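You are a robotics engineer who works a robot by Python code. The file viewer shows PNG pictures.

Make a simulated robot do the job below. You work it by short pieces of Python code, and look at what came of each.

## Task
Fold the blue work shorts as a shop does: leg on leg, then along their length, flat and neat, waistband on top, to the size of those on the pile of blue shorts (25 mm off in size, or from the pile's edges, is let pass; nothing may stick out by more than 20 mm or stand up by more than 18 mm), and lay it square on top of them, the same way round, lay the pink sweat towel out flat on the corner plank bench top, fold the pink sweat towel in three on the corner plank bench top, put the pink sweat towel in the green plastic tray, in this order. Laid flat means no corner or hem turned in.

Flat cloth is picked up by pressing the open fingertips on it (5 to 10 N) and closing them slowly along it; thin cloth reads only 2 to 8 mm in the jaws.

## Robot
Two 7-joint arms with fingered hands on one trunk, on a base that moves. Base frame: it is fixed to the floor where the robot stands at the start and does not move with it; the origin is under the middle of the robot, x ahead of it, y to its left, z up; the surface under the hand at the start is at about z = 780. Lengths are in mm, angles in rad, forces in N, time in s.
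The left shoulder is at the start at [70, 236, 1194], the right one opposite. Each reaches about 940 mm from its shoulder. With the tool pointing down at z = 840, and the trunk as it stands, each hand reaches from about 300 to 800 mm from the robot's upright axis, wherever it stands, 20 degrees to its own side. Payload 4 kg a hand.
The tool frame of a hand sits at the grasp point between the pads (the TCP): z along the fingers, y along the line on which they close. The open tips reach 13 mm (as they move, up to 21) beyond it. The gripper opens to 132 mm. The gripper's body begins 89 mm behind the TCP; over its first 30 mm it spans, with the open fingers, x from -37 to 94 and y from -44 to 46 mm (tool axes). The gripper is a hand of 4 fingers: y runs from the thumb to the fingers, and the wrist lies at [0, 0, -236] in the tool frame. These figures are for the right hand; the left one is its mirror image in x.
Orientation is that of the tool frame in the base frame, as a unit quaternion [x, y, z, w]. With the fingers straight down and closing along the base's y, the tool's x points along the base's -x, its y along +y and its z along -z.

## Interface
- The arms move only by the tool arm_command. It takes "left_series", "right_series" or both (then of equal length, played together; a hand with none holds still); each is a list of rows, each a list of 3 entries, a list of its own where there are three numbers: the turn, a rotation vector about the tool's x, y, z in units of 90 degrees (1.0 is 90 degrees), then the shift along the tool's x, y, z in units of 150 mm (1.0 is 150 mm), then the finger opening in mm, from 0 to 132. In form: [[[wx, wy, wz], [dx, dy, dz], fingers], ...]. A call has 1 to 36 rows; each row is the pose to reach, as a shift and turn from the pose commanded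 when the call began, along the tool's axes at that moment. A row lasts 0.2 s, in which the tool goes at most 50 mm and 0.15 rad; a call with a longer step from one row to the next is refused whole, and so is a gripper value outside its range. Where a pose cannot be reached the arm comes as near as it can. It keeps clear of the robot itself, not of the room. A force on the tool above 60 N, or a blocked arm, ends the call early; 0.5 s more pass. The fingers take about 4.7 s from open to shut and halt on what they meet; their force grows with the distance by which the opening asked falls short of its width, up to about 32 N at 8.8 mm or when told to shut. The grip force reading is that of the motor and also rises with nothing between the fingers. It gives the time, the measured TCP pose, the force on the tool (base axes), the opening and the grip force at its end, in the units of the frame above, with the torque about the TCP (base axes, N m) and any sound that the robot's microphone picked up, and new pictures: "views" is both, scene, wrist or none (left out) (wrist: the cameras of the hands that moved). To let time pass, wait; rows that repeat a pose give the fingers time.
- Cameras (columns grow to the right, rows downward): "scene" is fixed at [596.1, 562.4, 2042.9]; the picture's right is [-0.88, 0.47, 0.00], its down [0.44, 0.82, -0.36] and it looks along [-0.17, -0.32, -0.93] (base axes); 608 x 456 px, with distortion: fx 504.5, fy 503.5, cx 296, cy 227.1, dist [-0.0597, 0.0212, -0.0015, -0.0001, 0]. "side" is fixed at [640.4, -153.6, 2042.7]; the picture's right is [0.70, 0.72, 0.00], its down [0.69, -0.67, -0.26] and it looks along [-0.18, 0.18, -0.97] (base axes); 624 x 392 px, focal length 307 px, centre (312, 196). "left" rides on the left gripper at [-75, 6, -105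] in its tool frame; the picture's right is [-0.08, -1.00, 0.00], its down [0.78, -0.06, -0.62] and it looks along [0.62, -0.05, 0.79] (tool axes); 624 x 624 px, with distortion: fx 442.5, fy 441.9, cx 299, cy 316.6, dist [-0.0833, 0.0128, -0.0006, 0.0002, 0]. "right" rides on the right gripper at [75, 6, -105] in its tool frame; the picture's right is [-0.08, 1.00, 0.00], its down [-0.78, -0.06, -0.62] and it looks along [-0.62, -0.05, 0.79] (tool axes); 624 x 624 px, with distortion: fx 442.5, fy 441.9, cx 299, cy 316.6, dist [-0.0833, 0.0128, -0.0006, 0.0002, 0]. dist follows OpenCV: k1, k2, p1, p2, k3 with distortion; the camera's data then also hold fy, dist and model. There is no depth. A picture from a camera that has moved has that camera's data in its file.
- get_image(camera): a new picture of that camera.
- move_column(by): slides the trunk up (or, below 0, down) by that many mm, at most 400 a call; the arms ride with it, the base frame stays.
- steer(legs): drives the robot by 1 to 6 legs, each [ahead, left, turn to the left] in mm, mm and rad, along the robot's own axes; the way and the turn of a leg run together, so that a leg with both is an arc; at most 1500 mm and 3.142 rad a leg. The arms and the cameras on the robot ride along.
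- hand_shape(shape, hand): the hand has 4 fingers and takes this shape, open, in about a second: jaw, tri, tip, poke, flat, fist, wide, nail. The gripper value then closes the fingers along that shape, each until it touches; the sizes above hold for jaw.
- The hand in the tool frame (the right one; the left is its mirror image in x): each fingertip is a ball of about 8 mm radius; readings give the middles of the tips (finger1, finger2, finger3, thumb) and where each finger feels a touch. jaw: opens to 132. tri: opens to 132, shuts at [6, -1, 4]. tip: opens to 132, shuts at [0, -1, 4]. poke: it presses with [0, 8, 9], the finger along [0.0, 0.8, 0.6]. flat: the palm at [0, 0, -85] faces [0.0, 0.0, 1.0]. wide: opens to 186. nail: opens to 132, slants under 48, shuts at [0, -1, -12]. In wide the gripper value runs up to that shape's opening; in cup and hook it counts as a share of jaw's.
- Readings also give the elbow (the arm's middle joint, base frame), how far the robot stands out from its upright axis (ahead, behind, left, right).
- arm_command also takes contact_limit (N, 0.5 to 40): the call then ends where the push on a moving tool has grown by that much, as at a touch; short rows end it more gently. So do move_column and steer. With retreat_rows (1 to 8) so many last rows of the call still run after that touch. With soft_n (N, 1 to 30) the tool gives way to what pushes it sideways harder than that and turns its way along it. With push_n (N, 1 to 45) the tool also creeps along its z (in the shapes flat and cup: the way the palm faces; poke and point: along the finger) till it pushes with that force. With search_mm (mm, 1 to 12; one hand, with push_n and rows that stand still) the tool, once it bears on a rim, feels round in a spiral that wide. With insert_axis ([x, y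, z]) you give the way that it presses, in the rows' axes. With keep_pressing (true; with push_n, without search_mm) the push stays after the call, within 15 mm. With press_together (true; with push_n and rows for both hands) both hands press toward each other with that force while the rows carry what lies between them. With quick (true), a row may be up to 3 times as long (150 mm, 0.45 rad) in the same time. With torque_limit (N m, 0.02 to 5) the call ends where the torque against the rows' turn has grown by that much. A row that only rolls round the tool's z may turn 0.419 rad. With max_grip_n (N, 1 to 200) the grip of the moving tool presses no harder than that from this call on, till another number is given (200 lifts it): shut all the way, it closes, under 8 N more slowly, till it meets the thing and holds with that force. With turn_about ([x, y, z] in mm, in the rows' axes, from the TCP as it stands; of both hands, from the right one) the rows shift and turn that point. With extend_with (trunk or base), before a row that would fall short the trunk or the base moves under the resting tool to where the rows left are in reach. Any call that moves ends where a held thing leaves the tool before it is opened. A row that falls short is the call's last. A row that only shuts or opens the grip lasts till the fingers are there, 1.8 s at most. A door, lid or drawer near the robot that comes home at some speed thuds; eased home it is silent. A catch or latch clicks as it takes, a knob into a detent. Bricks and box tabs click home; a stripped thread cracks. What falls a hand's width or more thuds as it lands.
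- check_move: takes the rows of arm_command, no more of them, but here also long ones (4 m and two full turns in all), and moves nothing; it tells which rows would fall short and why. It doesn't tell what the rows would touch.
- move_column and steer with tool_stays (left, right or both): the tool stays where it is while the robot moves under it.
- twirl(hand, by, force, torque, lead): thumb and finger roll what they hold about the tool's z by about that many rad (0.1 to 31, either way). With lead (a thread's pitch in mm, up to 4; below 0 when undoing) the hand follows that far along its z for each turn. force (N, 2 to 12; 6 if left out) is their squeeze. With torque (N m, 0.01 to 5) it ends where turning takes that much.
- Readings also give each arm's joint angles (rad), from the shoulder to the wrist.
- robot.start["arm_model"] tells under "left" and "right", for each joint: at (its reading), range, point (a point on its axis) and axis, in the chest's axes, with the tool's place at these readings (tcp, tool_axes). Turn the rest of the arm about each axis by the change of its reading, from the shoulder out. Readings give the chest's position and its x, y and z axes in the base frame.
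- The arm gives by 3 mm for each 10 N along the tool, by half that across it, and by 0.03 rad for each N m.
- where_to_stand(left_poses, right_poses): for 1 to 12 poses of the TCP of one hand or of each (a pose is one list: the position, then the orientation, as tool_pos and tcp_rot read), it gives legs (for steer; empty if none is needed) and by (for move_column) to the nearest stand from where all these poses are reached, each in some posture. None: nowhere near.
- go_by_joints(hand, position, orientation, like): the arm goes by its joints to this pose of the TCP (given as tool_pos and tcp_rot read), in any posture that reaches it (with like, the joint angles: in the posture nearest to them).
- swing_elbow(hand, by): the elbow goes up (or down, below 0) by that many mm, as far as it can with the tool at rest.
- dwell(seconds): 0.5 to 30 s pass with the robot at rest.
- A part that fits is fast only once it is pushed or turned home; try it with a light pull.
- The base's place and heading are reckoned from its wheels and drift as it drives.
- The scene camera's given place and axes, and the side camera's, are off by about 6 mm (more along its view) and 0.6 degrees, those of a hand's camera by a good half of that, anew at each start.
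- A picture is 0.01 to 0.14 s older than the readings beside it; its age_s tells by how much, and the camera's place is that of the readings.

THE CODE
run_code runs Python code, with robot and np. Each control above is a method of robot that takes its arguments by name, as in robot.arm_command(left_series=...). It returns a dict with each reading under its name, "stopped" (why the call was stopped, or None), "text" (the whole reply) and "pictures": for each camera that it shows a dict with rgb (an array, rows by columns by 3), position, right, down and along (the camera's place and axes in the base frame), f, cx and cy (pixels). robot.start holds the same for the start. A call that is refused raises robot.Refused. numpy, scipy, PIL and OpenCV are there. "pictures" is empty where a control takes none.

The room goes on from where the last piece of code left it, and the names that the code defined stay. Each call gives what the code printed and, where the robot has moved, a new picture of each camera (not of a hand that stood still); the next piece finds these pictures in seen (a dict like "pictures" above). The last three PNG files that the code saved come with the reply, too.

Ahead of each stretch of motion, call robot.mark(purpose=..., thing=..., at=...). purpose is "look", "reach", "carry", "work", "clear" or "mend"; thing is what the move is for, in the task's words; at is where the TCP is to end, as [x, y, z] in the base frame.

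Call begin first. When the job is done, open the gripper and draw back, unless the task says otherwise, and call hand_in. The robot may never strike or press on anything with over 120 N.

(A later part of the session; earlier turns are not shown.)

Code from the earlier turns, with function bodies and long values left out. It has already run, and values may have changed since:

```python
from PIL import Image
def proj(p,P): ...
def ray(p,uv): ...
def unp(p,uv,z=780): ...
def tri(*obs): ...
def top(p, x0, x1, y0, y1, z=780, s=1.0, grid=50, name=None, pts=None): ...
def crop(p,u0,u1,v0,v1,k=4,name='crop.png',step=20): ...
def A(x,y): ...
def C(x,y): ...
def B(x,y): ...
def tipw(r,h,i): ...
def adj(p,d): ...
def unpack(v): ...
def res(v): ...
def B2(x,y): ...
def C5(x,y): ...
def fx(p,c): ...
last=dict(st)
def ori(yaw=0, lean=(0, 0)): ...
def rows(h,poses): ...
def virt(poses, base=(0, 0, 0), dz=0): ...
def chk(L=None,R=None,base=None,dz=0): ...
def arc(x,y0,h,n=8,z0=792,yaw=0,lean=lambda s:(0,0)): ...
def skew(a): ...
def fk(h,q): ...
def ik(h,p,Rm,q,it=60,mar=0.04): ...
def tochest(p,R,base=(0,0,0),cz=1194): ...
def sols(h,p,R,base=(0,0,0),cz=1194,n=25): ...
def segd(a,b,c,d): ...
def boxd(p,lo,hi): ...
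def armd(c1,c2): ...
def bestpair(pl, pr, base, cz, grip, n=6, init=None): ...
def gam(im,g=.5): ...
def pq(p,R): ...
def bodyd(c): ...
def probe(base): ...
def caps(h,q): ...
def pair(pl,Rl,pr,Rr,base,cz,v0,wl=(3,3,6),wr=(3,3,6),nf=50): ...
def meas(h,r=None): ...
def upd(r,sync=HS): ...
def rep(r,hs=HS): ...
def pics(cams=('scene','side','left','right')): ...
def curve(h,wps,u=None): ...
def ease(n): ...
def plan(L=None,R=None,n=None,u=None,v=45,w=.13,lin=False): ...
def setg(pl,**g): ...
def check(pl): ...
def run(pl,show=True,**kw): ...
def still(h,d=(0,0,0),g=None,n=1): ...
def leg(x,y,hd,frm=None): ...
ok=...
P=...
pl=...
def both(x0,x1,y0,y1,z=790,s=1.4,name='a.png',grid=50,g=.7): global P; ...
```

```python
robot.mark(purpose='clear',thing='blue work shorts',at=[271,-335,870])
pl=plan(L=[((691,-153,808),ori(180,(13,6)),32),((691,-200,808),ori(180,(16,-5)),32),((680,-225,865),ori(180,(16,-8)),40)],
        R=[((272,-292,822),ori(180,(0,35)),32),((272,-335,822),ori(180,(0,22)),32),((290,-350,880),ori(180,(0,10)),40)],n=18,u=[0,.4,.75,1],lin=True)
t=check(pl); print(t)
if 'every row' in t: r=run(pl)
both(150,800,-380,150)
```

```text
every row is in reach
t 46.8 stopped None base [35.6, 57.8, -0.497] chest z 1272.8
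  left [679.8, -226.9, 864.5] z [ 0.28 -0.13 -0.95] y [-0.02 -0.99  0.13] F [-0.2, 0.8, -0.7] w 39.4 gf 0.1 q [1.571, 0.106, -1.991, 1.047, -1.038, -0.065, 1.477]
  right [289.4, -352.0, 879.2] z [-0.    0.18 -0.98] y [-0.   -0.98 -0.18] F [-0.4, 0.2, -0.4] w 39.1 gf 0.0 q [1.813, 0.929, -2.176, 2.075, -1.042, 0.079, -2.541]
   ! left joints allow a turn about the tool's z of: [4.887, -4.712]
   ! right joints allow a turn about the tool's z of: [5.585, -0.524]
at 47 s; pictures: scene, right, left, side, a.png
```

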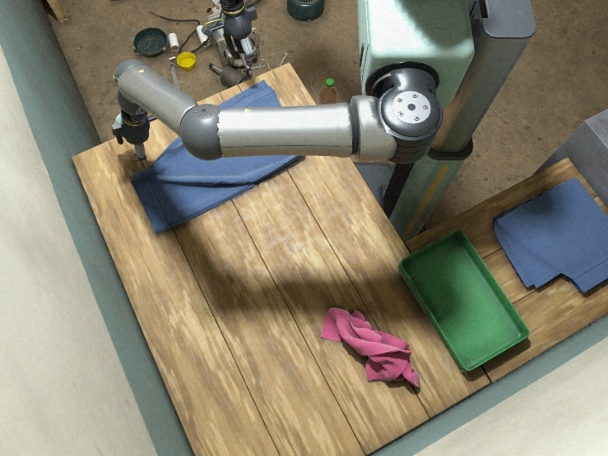

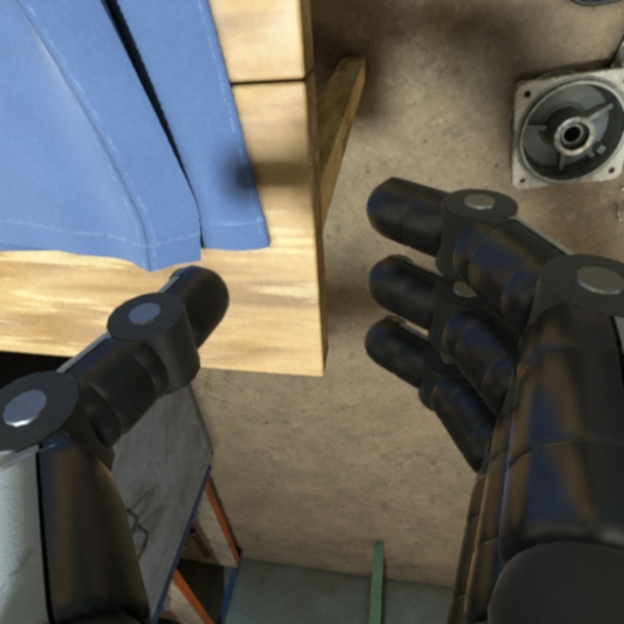

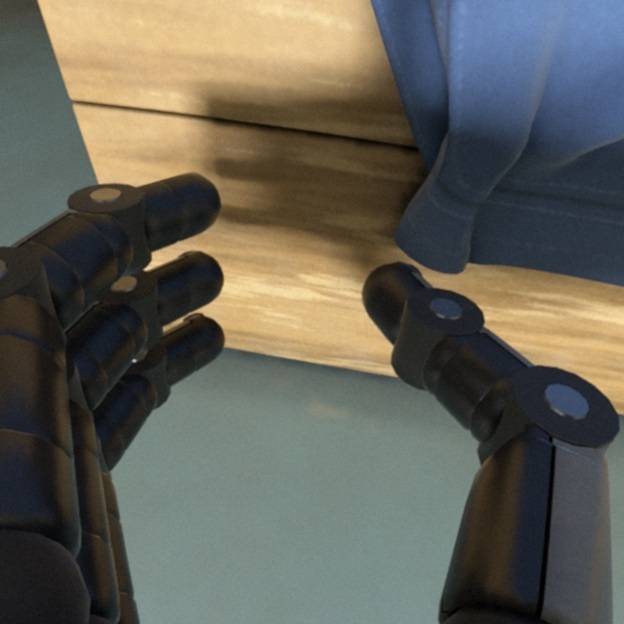

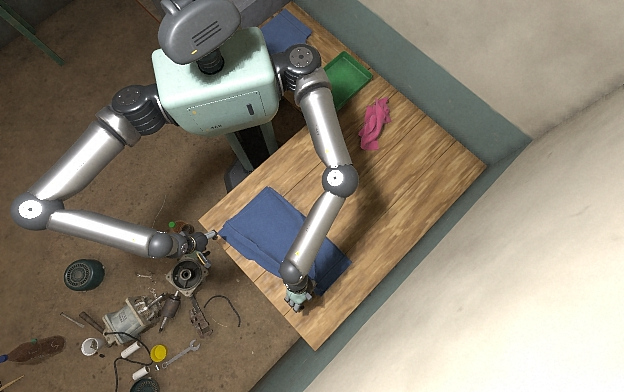

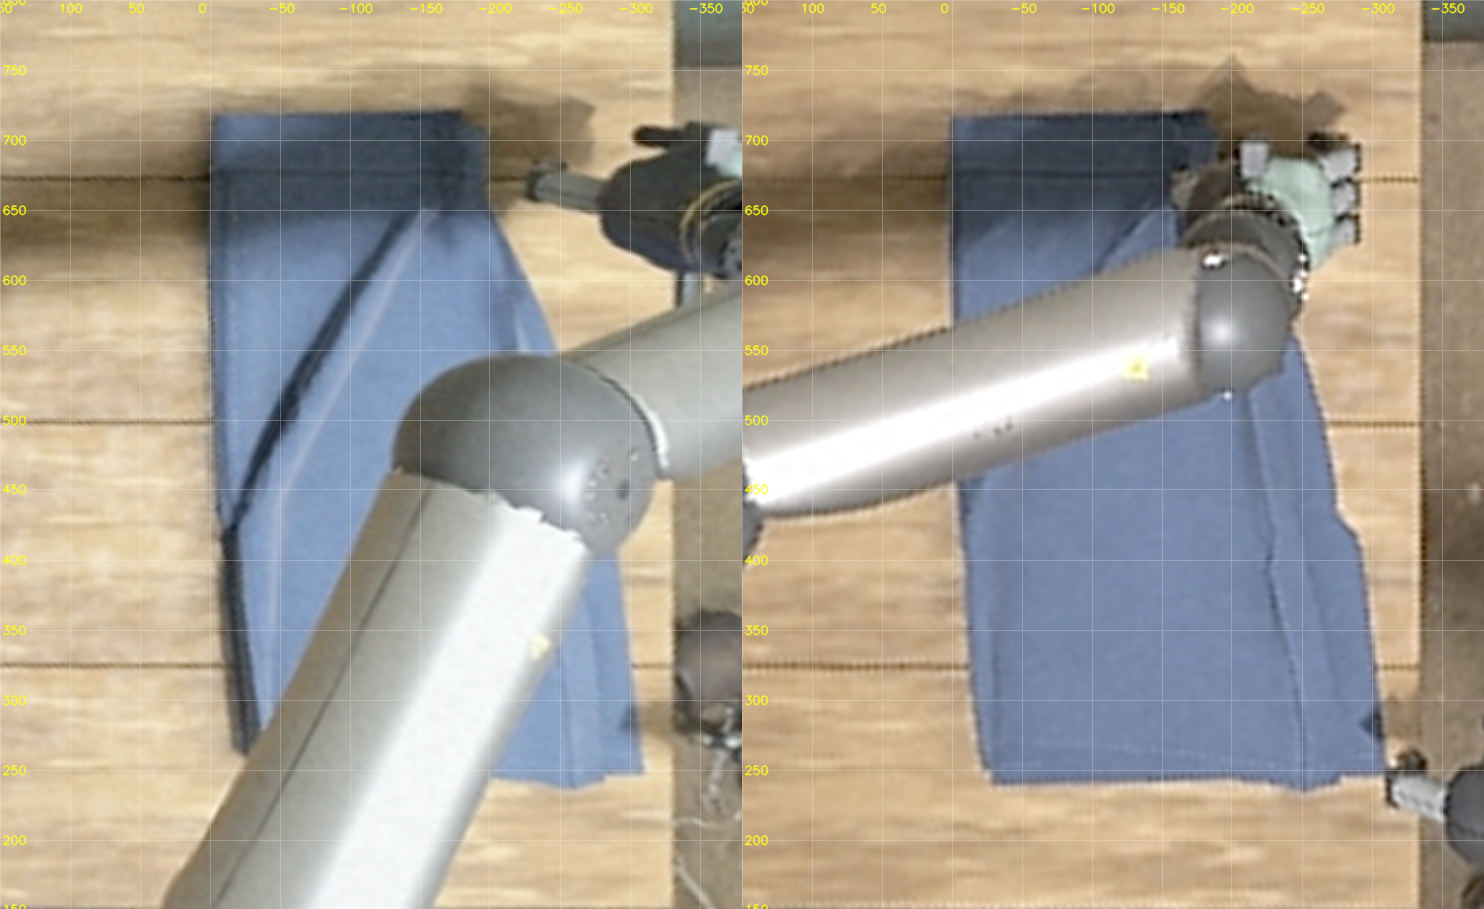

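```python
Image.fromarray(gam(crop(P['side'],200,370,170,310,k=7,name=None),.6)).save('a.png')
Image.fromarray(gam(crop(P['left'],330,624,0,330,k=3,name=None),.6)).save('b.png')
Image.fromarray(gam(top(P['right'],200,400,-350,-170,z=795,s=4,grid=20,name=None),.9)).save('c.png')
```

```text
at 47 s; pictures: a.png, b.png, c.png
```

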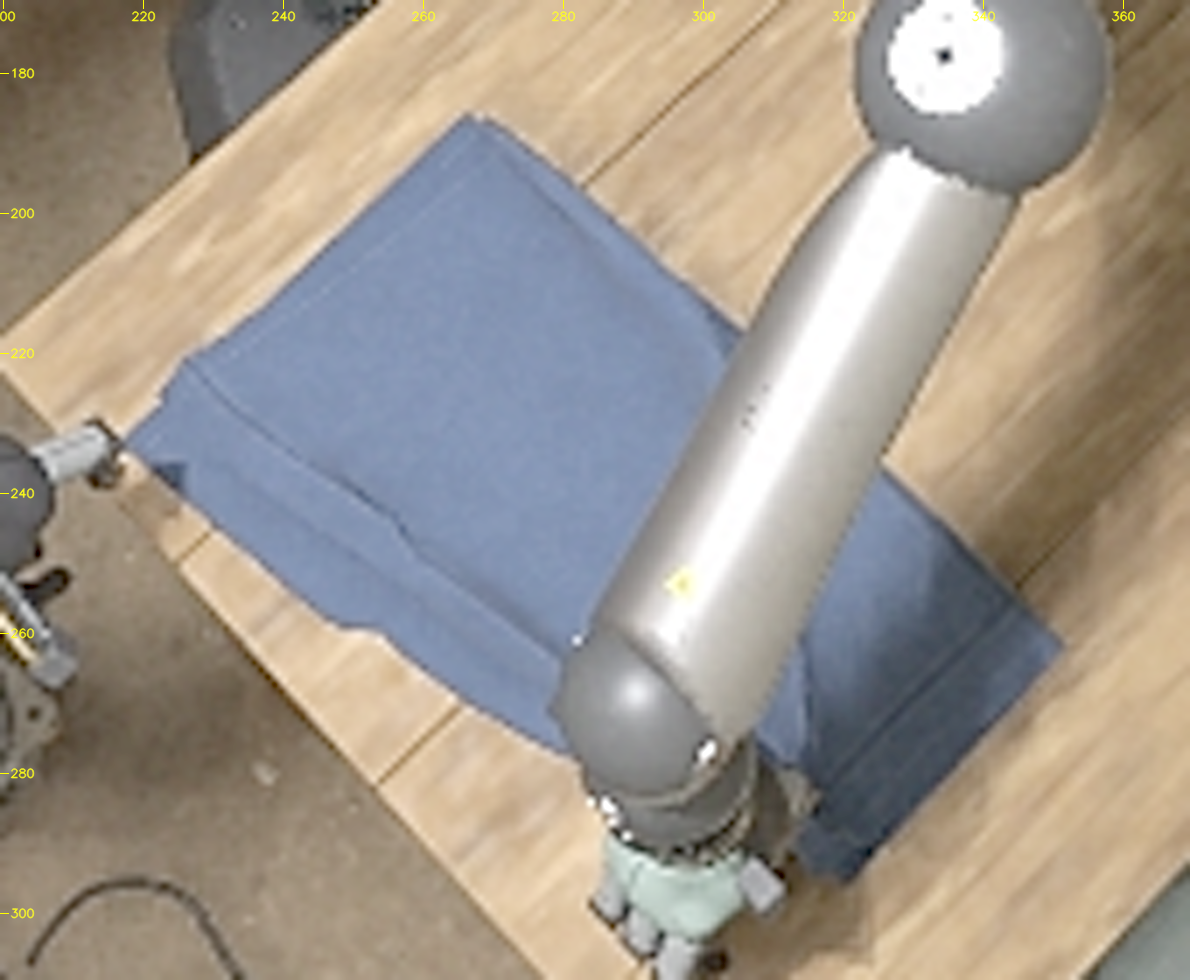

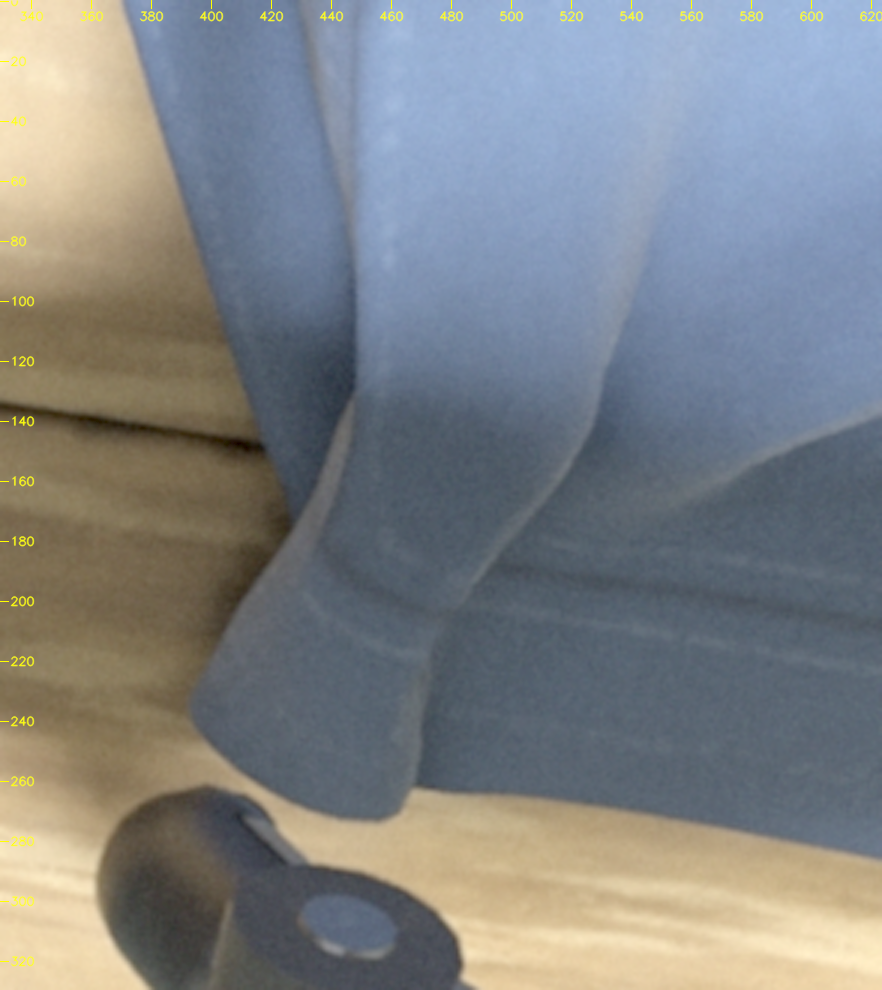

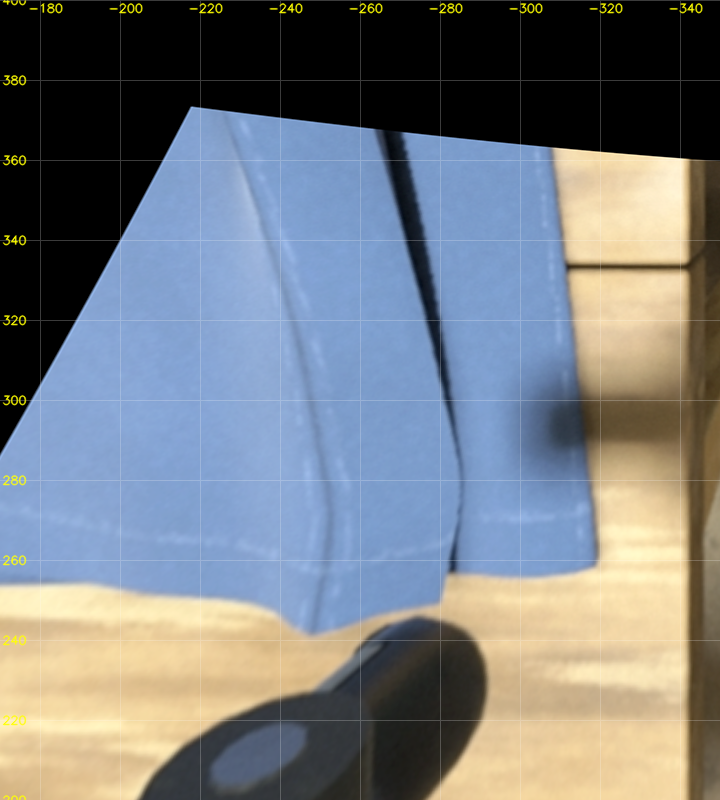

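```python
robot.mark(purpose='mend',thing='blue work shorts',at=[385,-234,850])
pl=plan(L=[((600,-90,930),ori(220,(5,-3)),70),((460,70,930),ori(270),70)],R=[((330,-300,885),ori(184,(0,4)),32),((385,-234,855),ori(190),32)],n=14,u=[0,.5,1])
t=check(pl); print(t)
if 'every row' in t: r=run(pl)
both(150,800,-380,150)
Image.fromarray(top(P['right'],260,460,-330,-150,z=805,s=4,grid=20,name=None)).save('c.png')
```

```text
left hand would fall short: row 14, 15, 16, 17, 18 (row 14: joint 5, 7 at its end (1 is at the shoulder); short by 16.0 mm and 0.07 rad; another posture of the arm reaches the last pose; with extend_with the robot looks for a place from which the rows are in reach)
at 47 s; pictures: scene, side, a.png, c.png
```

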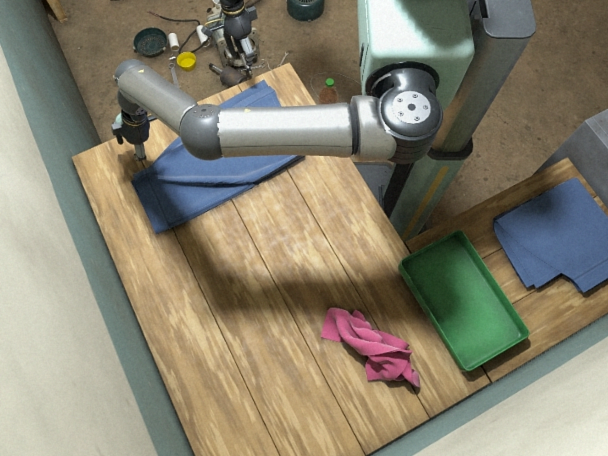

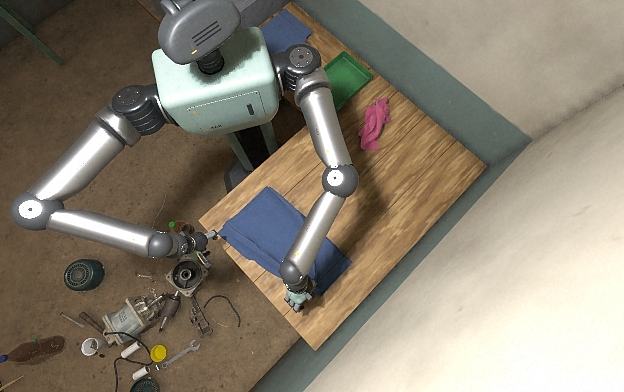

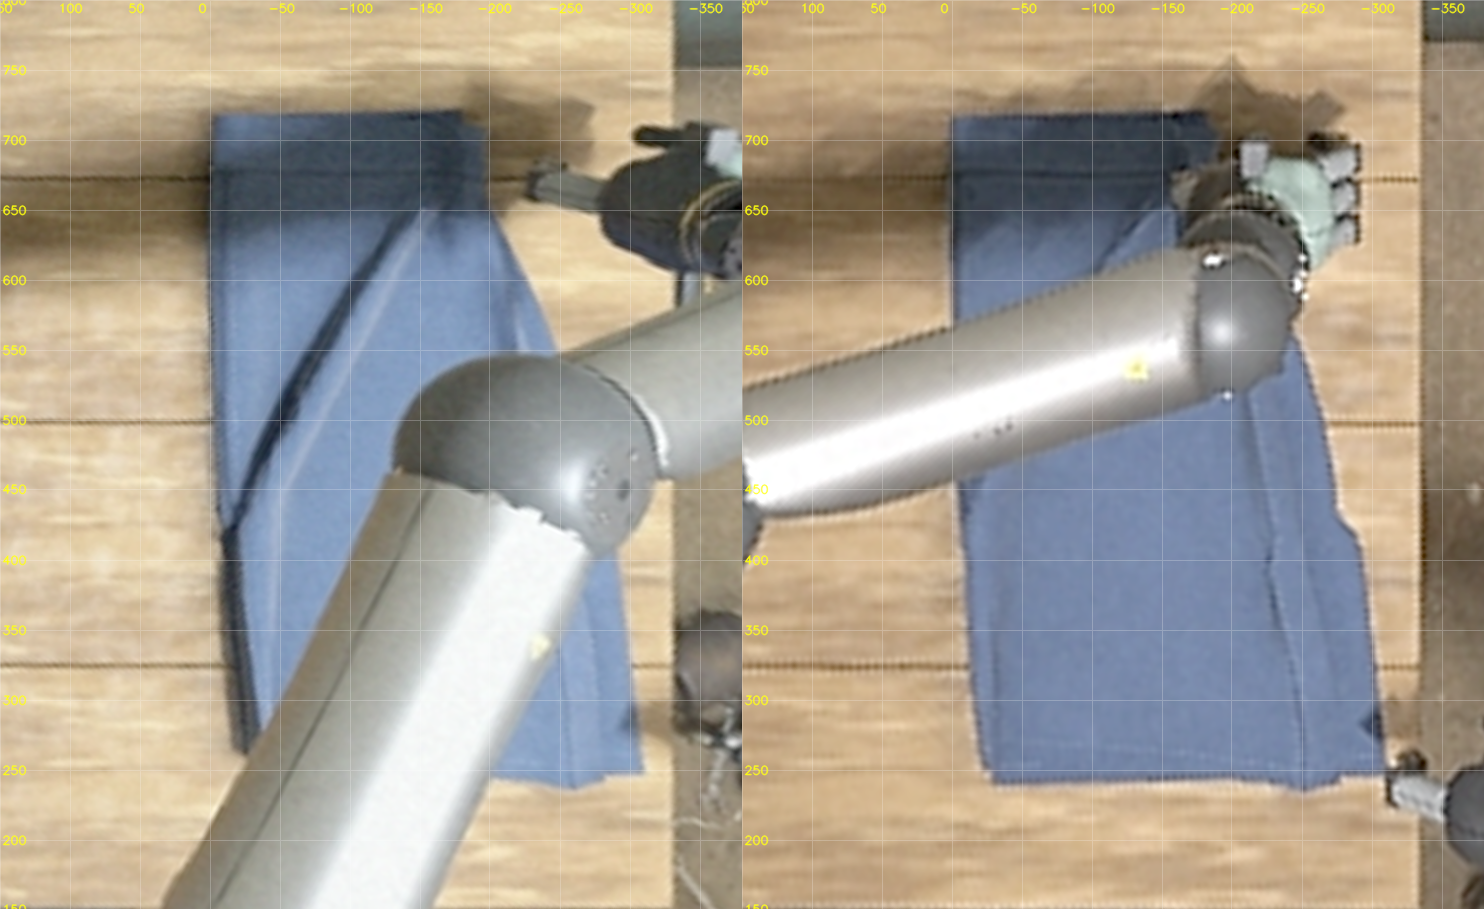

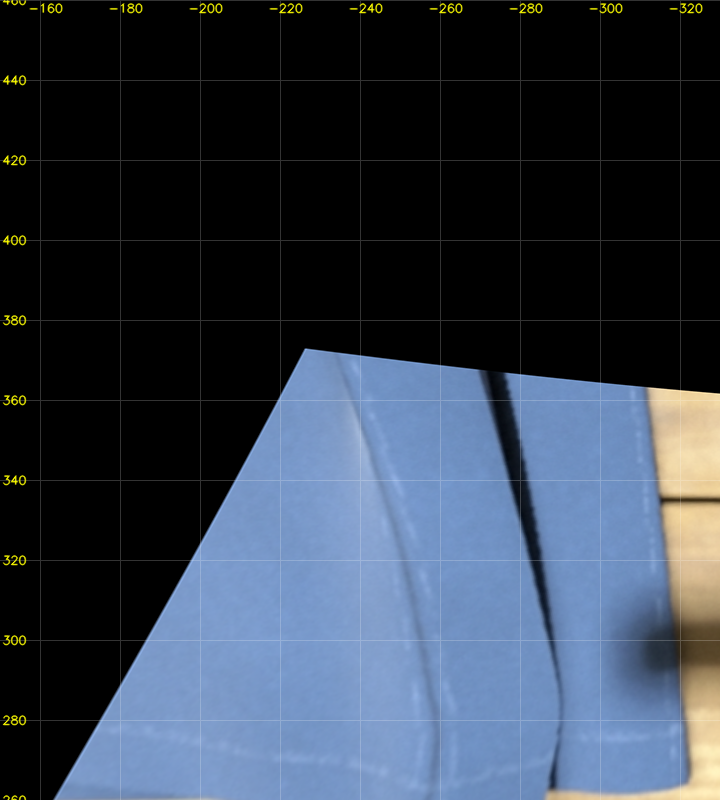

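```python
robot.mark(purpose='mend',thing='blue work shorts',at=[385,-234,855])
pl=plan(L=[((600,-90,930),ori(140,(5,-3)),70),((460,70,930),ori(90),70)],R=[((330,-300,885),ori(184,(0,4)),32),((385,-234,855),ori(190),32)],n=14,u=[0,.5,1])
t=check(pl); print(t)
if 'every row' in t:
    r=run(pl)
    both(150,800,-380,150)
    Image.fromarray(top(P['right'],260,460,-330,-150,z=805,s=4,grid=20,name=None)).save('c.png')
```

```text
every row is in reach
t 51.6 stopped None base [35.6, 57.8, -0.497] chest z 1270.5
  left [459.7, 67.7, 930.3] z [ 0.    0.01 -1.  ] y [-1. -0. -0.] F [-0.1, 0.7, 0.2] w 68.7 gf 0.1 q [1.995, 0.78, -2.192, 2.374, -1.148, -0.012, 0.422]
  right [384.7, -236.0, 855.1] z [ 0.    0.01 -1.  ] y [ 0.17 -0.99 -0.01] F [-0.2, 0.2, 0.0] w 32.3 gf 0.0 q [1.717, 0.38, -2.096, 1.922, -1.075, -0.028, -2.307]
   ! left joints allow a turn about the tool's z of: [3.316, -2.618]
   ! right joints allow a turn about the tool's z of: [5.411, -0.873]
at 52 s; pictures: scene, right, left, side, a.png, c.png
```

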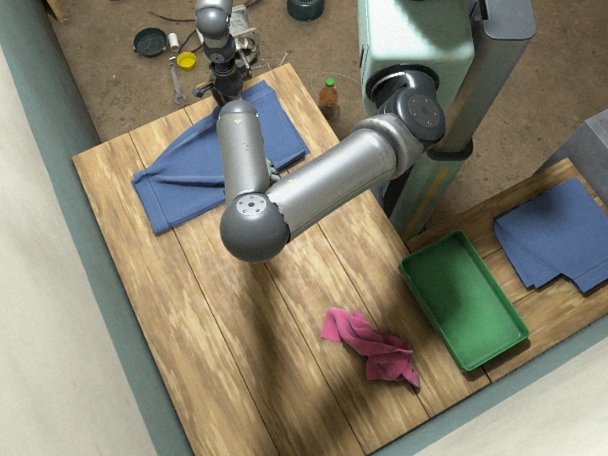

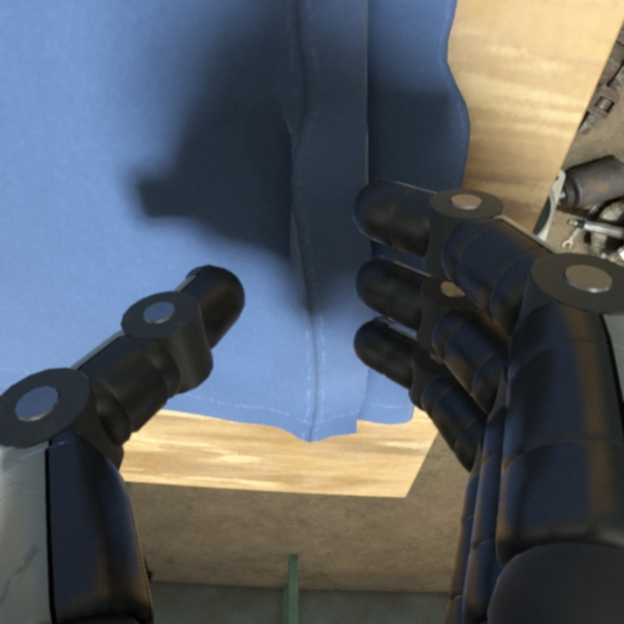

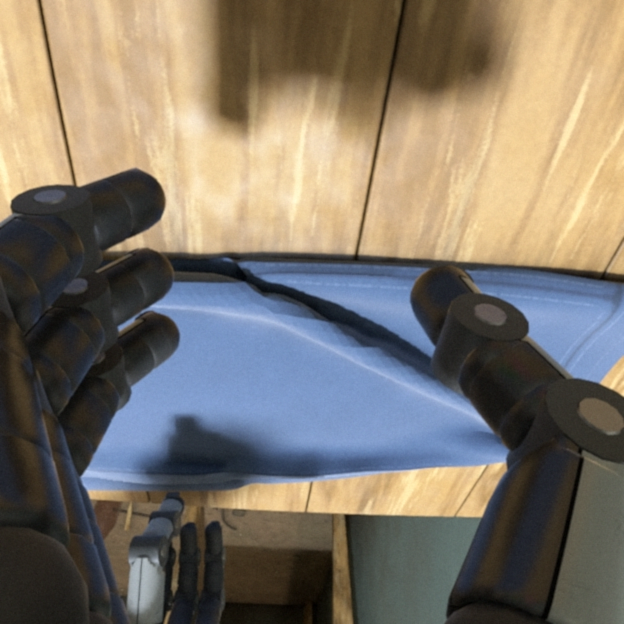

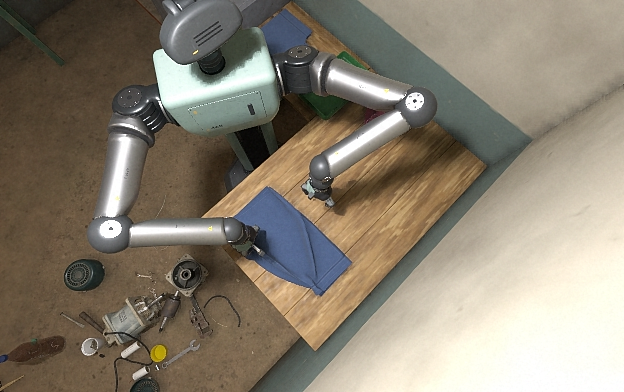

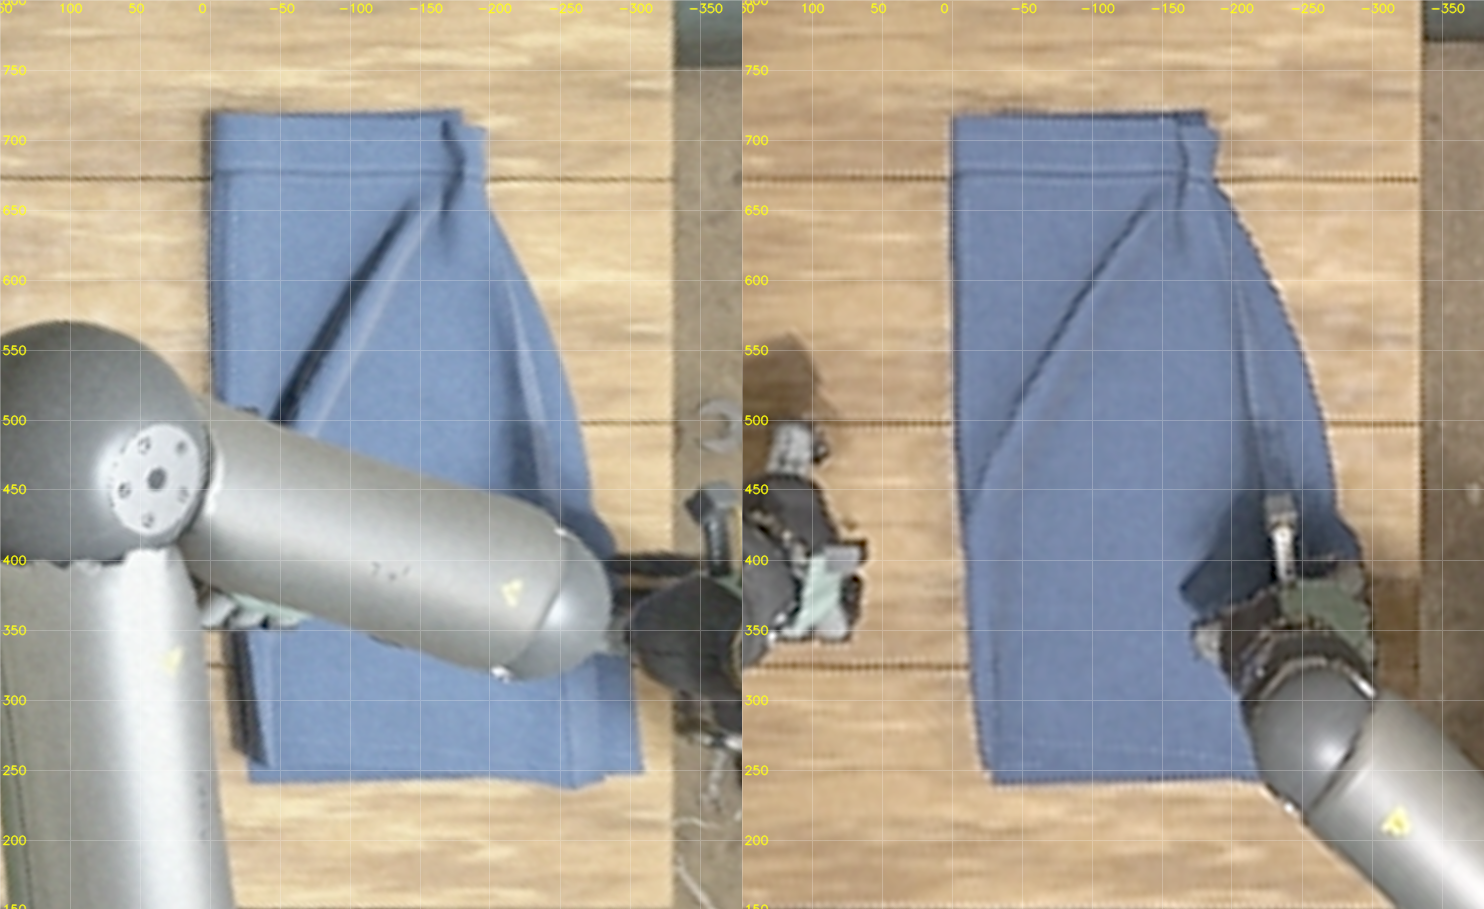

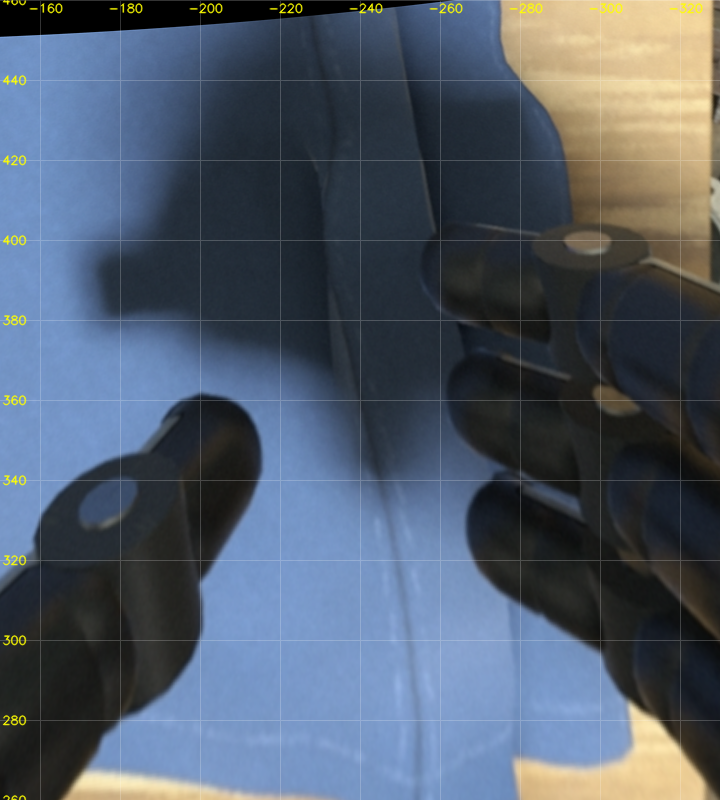

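```python
robot.mark(purpose='mend',thing='blue work shorts',at=[388,-230,806])
pl=plan(R=[((388,-229,806),ori(190),32)],n=6)
p,R,_=pl['right'][-1]
pl['right']+=[(p,R,32*(1-s)) for s in np.arange(1,8)/7]+[(p,R,0)]*2
r=run(pl); print(r['right_fingertips'])
```

```text
t 57.4 stopped None base [35.6, 57.8, -0.497] chest z 1270.7
  right [387.8, -230.7, 806.5] z [ 0.    0.01 -1.  ] y [ 0.17 -0.99 -0.01] F [-0.2, 0.2, 0.3] w 0.0 gf 32.0 q [1.628, 0.33, -2.152, 1.833, -1.005, -0.086, -2.344]
   ! left_mean force: [-0.14, 0.37, -0.05]
   ! right_mean force: [-0.26, -0.07, 0.45]
   ! right joints allow a turn about the tool's z of: [5.411, -0.873]
[[23.4, -12.9, -2.3], [-0.9, 15.1, 9.4], [-23.5, -15.7, -3.2], [0.6, 6.6, 0.1]]
at 57 s; pictures: scene, right, side
```

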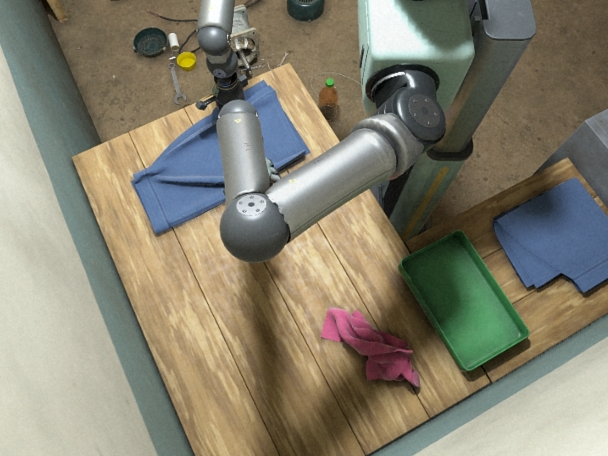

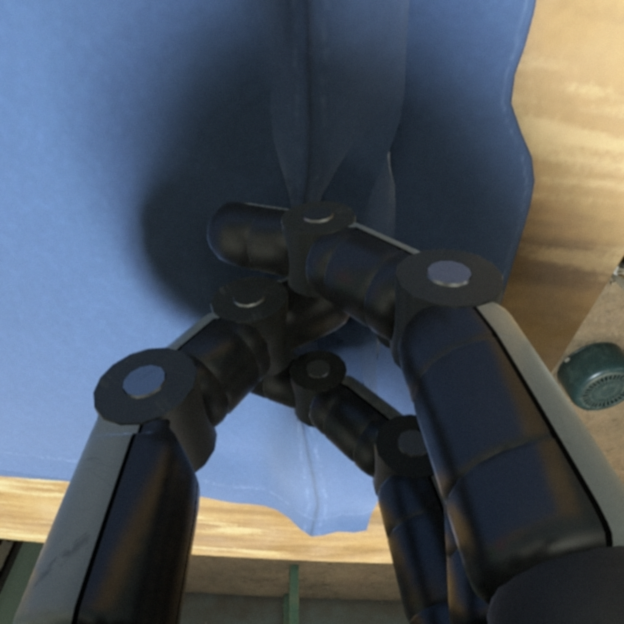

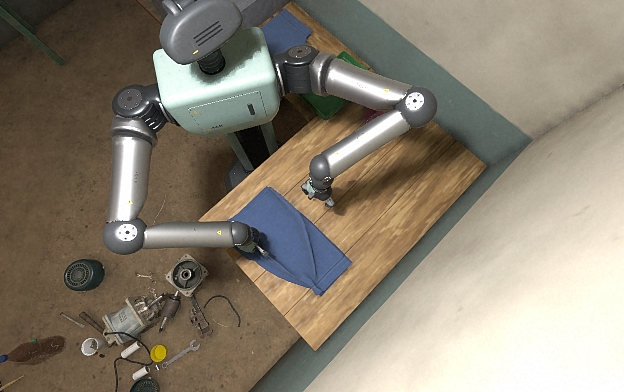

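```python
robot.mark(purpose='mend',thing='blue work shorts',at=[386,-283,826])
r=run(plan(R=[((388,-242,828),ori(190,(0,4)),0),((386,-283,826),ori(189,(0,14)),0)],n=10))
both(150,800,-380,150)
```

```text
t 59.9 stopped None base [35.6, 57.8, -0.497] chest z 1270.7
  right [385.1, -285.4, 826.2] z [-0.    0.24 -0.97] y [ 0.16 -0.96 -0.24] F [-0.3, 0.3, -0.3] w 0.0 gf 3.1 q [1.651, 0.595, -2.145, 1.78, -0.887, 0.152, -2.627]
   ! right joints allow a turn about the tool's z of: [5.76, -0.524]
at 60 s; pictures: scene, right, side, a.png
```

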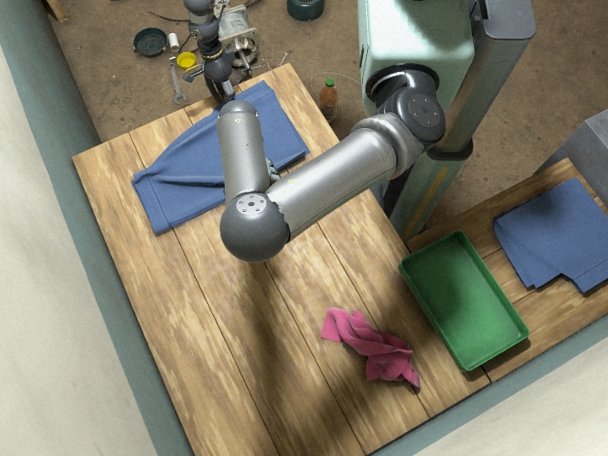

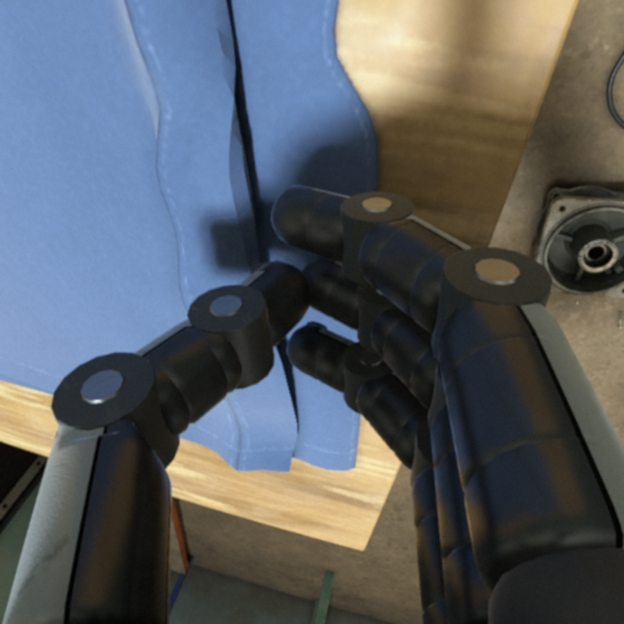

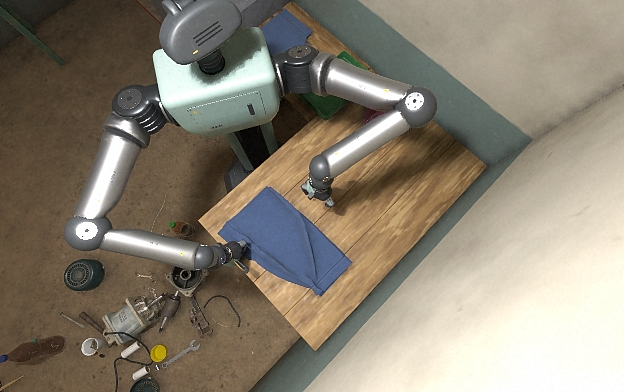

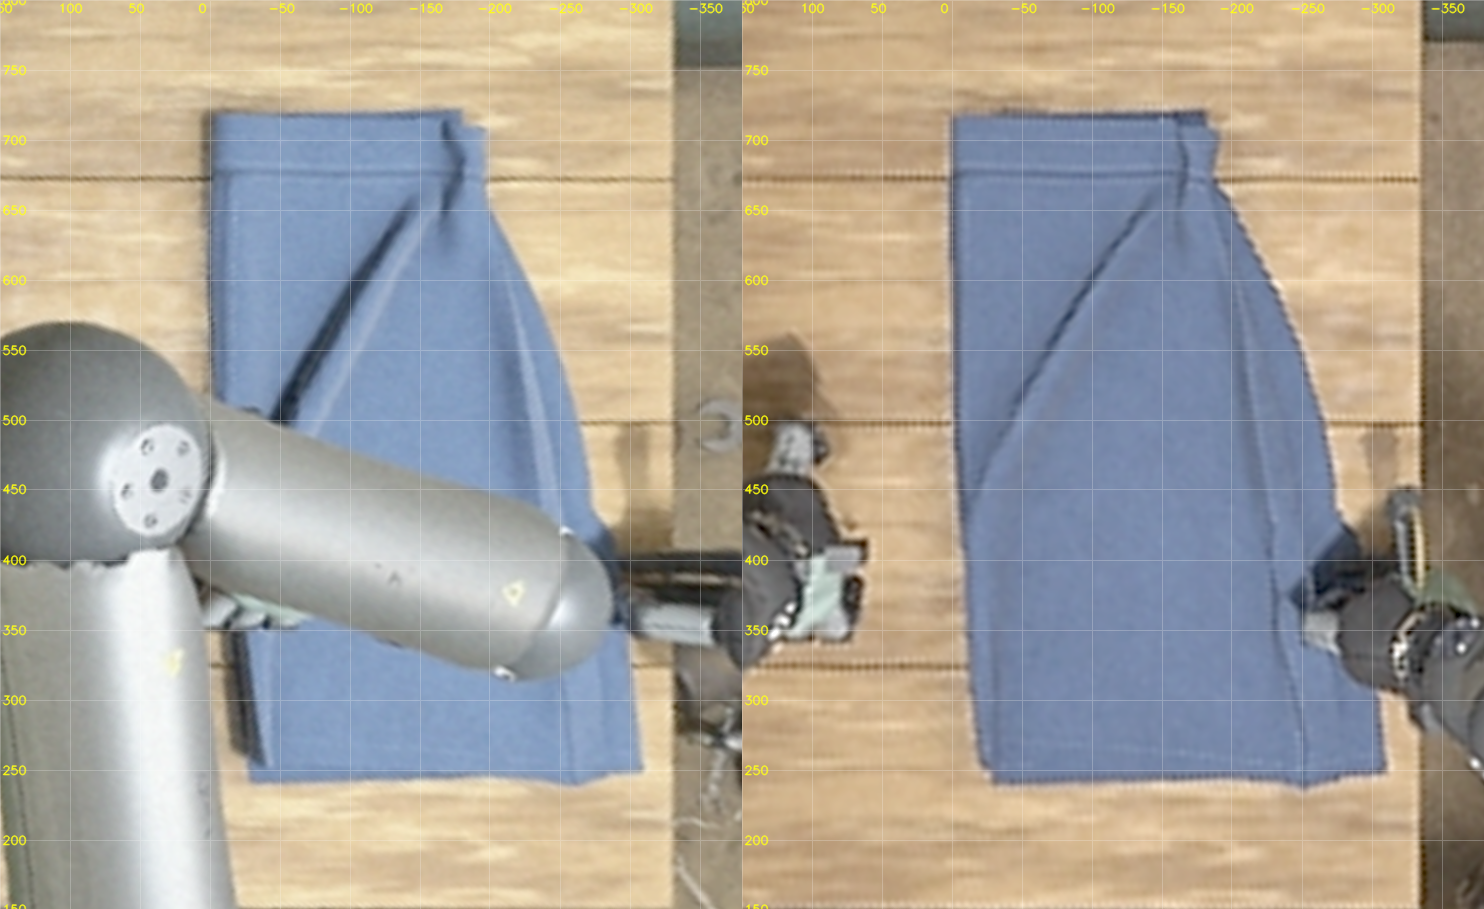

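```python
robot.mark(purpose='mend',thing='blue work shorts',at=[410,-272,803])
r=run(setg(plan(R=[((394,-245,832),ori(188,(0,6)),16),((400,-211,822),ori(188),16),((400,-210,808),ori(188),16)],n=9),right=16))
r=run({'right':still('right',(0,0,-2),n=5)},push_n=2.5)
pl={'right':sum([still('right',(10*s,-60*s,0)) for s in ease(12)],[])}
r=run(pl,push_n=2.5)
both(150,800,-380,150)
```

```text
t 62.3 stopped None base [35.6, 57.8, -0.497] chest z 1270.7
  right [399.9, -211.6, 807.9] z [-0. -0. -1.] y [ 0.14 -0.99  0.  ] F [-0.5, -0.2, 0.6] w 15.0 gf 0.0 q [1.613, 0.269, -2.119, 1.791, -1.038, -0.075, -2.283]
   ! right joints allow a turn about the tool's z of: [5.411, -0.873]
t 63.7 stopped None base [35.6, 57.8, -0.497] chest z 1270.7
  right [399.5, -211.0, 802.6] z [-0. -0. -1.] y [ 0.14 -0.99 -0.  ] F [-0.1, -0.3, 0.8] w 15.6 gf 0.2 q [1.602, 0.267, -2.124, 1.784, -1.03, -0.082, -2.288]
   ! left_mean force: [-0.14, 0.46, 0.11]
   ! right_mean force: [-0.25, -0.01, 0.35]
   ! right joints allow a turn about the tool's z of: [5.411, -0.873]
t 66.6 stopped None base [35.6, 57.8, -0.497] chest z 1270.7
  right [409.4, -270.5, 801.9] z [ 0.  0. -1.] y [ 0.14 -0.99  0.  ] F [-0.2, 2.3, 2.2] w 16.0 gf 0.1 q [1.623, 0.363, -2.161, 1.721, -0.997, -0.035, -2.442]
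   ! right joints allow a turn about the tool's z of: [5.585, -0.698]
at 67 s; pictures: scene, right, side, a.png
```

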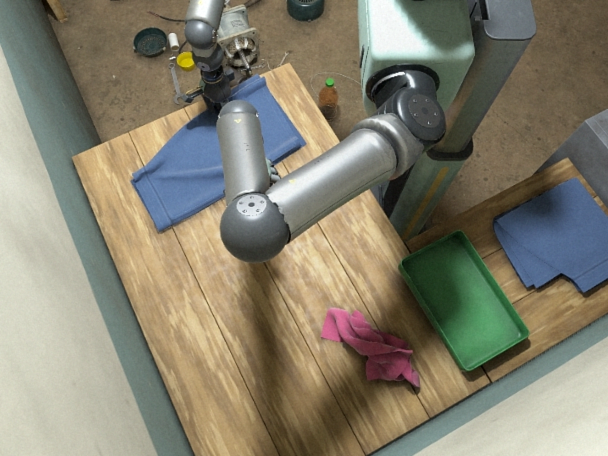

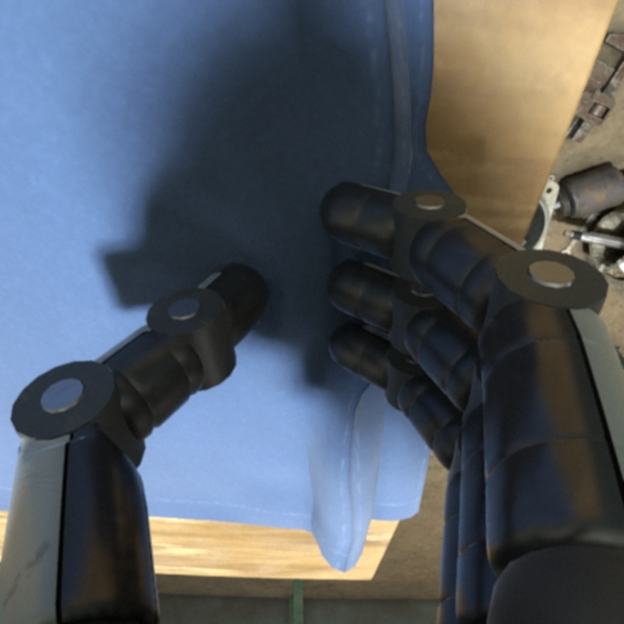

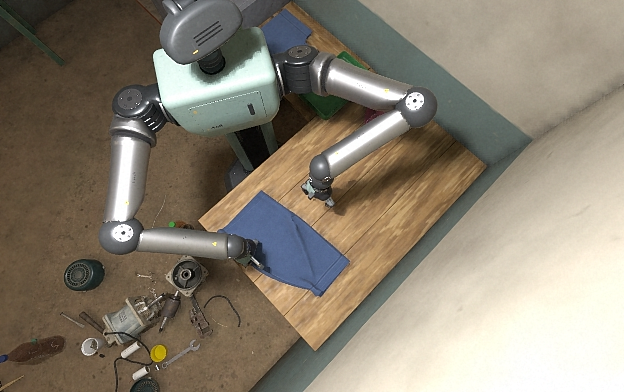

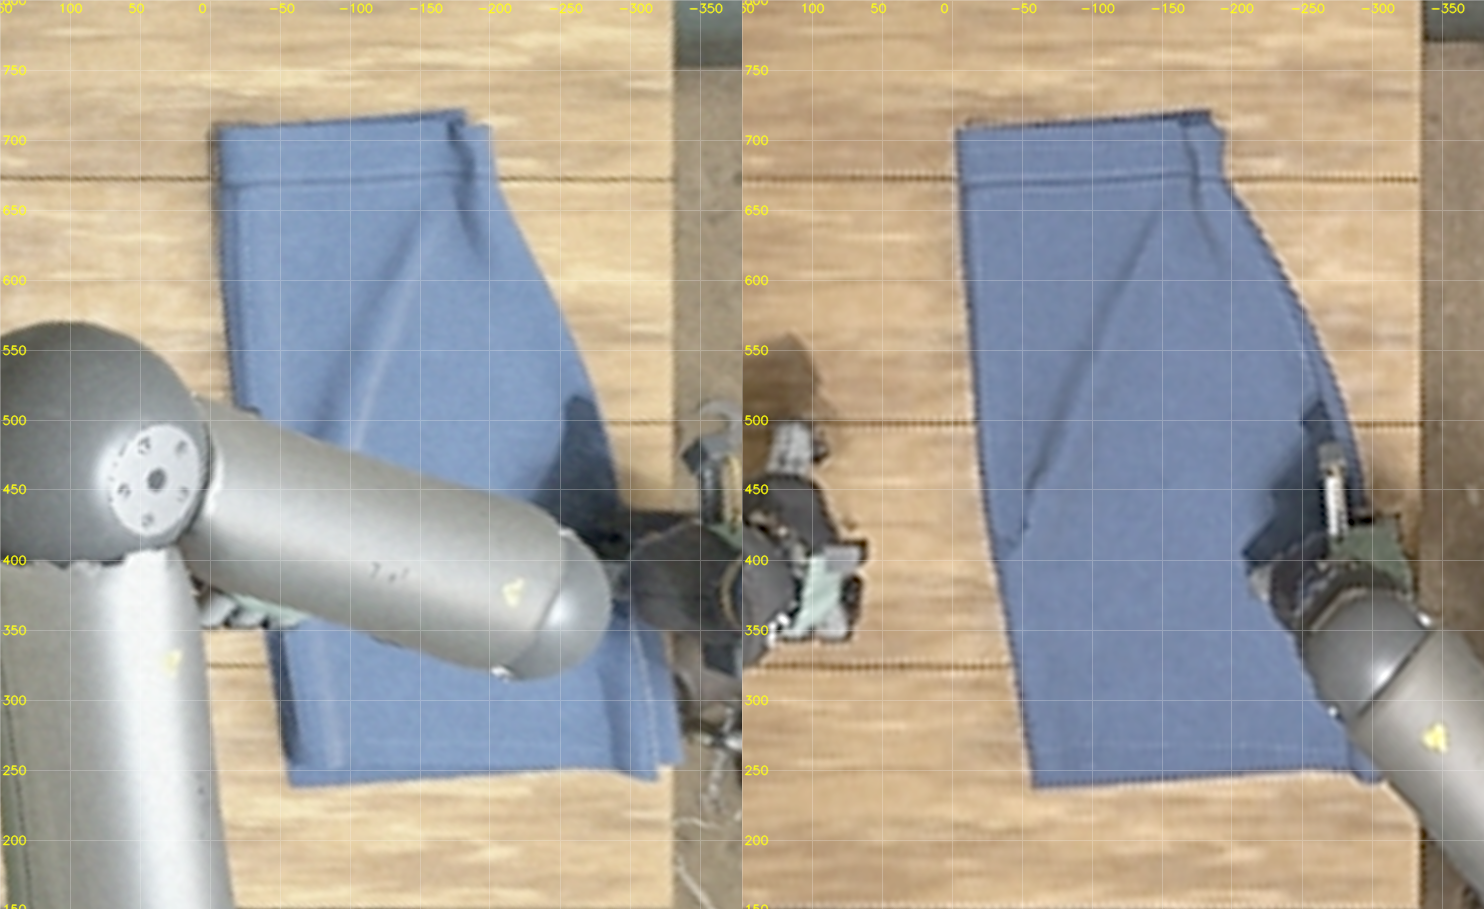

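```python
robot.mark(purpose='mend',thing='blue work shorts',at=[458,-20,801])
pl=setg(plan(L=[((459,10,880),ori(90),24),((458,-20,809),ori(90),24)],n=10),left=24)
t=check(pl); print(t)
if 'every row' in t:
    r=run(pl)
    r=run({'left':still('left',(0,0,-4),n=6)},push_n=5,keep_pressing=True)
    robot.mark(purpose='mend',thing='blue work shorts',at=[412,-325,803])
    pl={'right':sum([still('right',(3*s,-55*s,.5*s)) for s in ease(11)],[])}
    pl['right']+=still('right',(-5,-62,20))+still('right',(-15,-65,50))+still('right',(-25,-65,75))
    r=run(pl)
    both(150,800,-400,130)
```

```text
every row is in reach
t 69.1 stopped None base [35.6, 57.8, -0.497] chest z 1270.0
  left [457.1, -22.1, 808.7] z [-0.  0. -1.] y [-1. -0.  0.] F [-0.2, 0.4, 0.6] w 23.1 gf 0.1 q [1.663, 0.452, -2.208, 2.011, -0.99, -0.166, 0.401]
   ! left joints allow a turn about the tool's z of: [3.491, -2.618]
t 70.8 stopped None base [35.6, 57.8, -0.497] chest z 1269.9
  left [457.6, -22.7, 801.7] z [ 0.  0. -1.] y [-1.  0.  0.] F [-0.4, -0.4, 1.1] w 23.5 gf 0.1 q [1.646, 0.449, -2.213, 1.995, -0.981, -0.176, 0.391]
   ! left_mean force: [-0.52, -0.54, 2.16]
   ! left_still pressing with: 5
   ! right_mean force: [0.12, 1.36, 2.29]
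   ! left joints allow a turn about the tool's z of: [3.491, -2.618]
t 74.3 stopped stopped in row 14 (right hand): the held thing left the tool; the commanded pose is now the measured one base [35.6, 57.8, -0.497] chest z 1270.1
  right [390.6, -337.1, 858.9] z [ 0. -0. -1.] y [ 0.14 -0.99  0.  ] F [-0.2, 0.0, -0.1] w 16.7 gf 0.0 q [1.765, 0.546, -2.168, 1.819, -1.049, 0.038, -2.541]
   ! left_still pressing with: 5
   ! right joints allow a turn about the tool's z of: [5.585, -0.524]
   ! stopped in row 14 (right hand): the held thing left the tool; the commanded pose is now the measured one
at 74 s; pictures: scene, right, left, side, a.png
```

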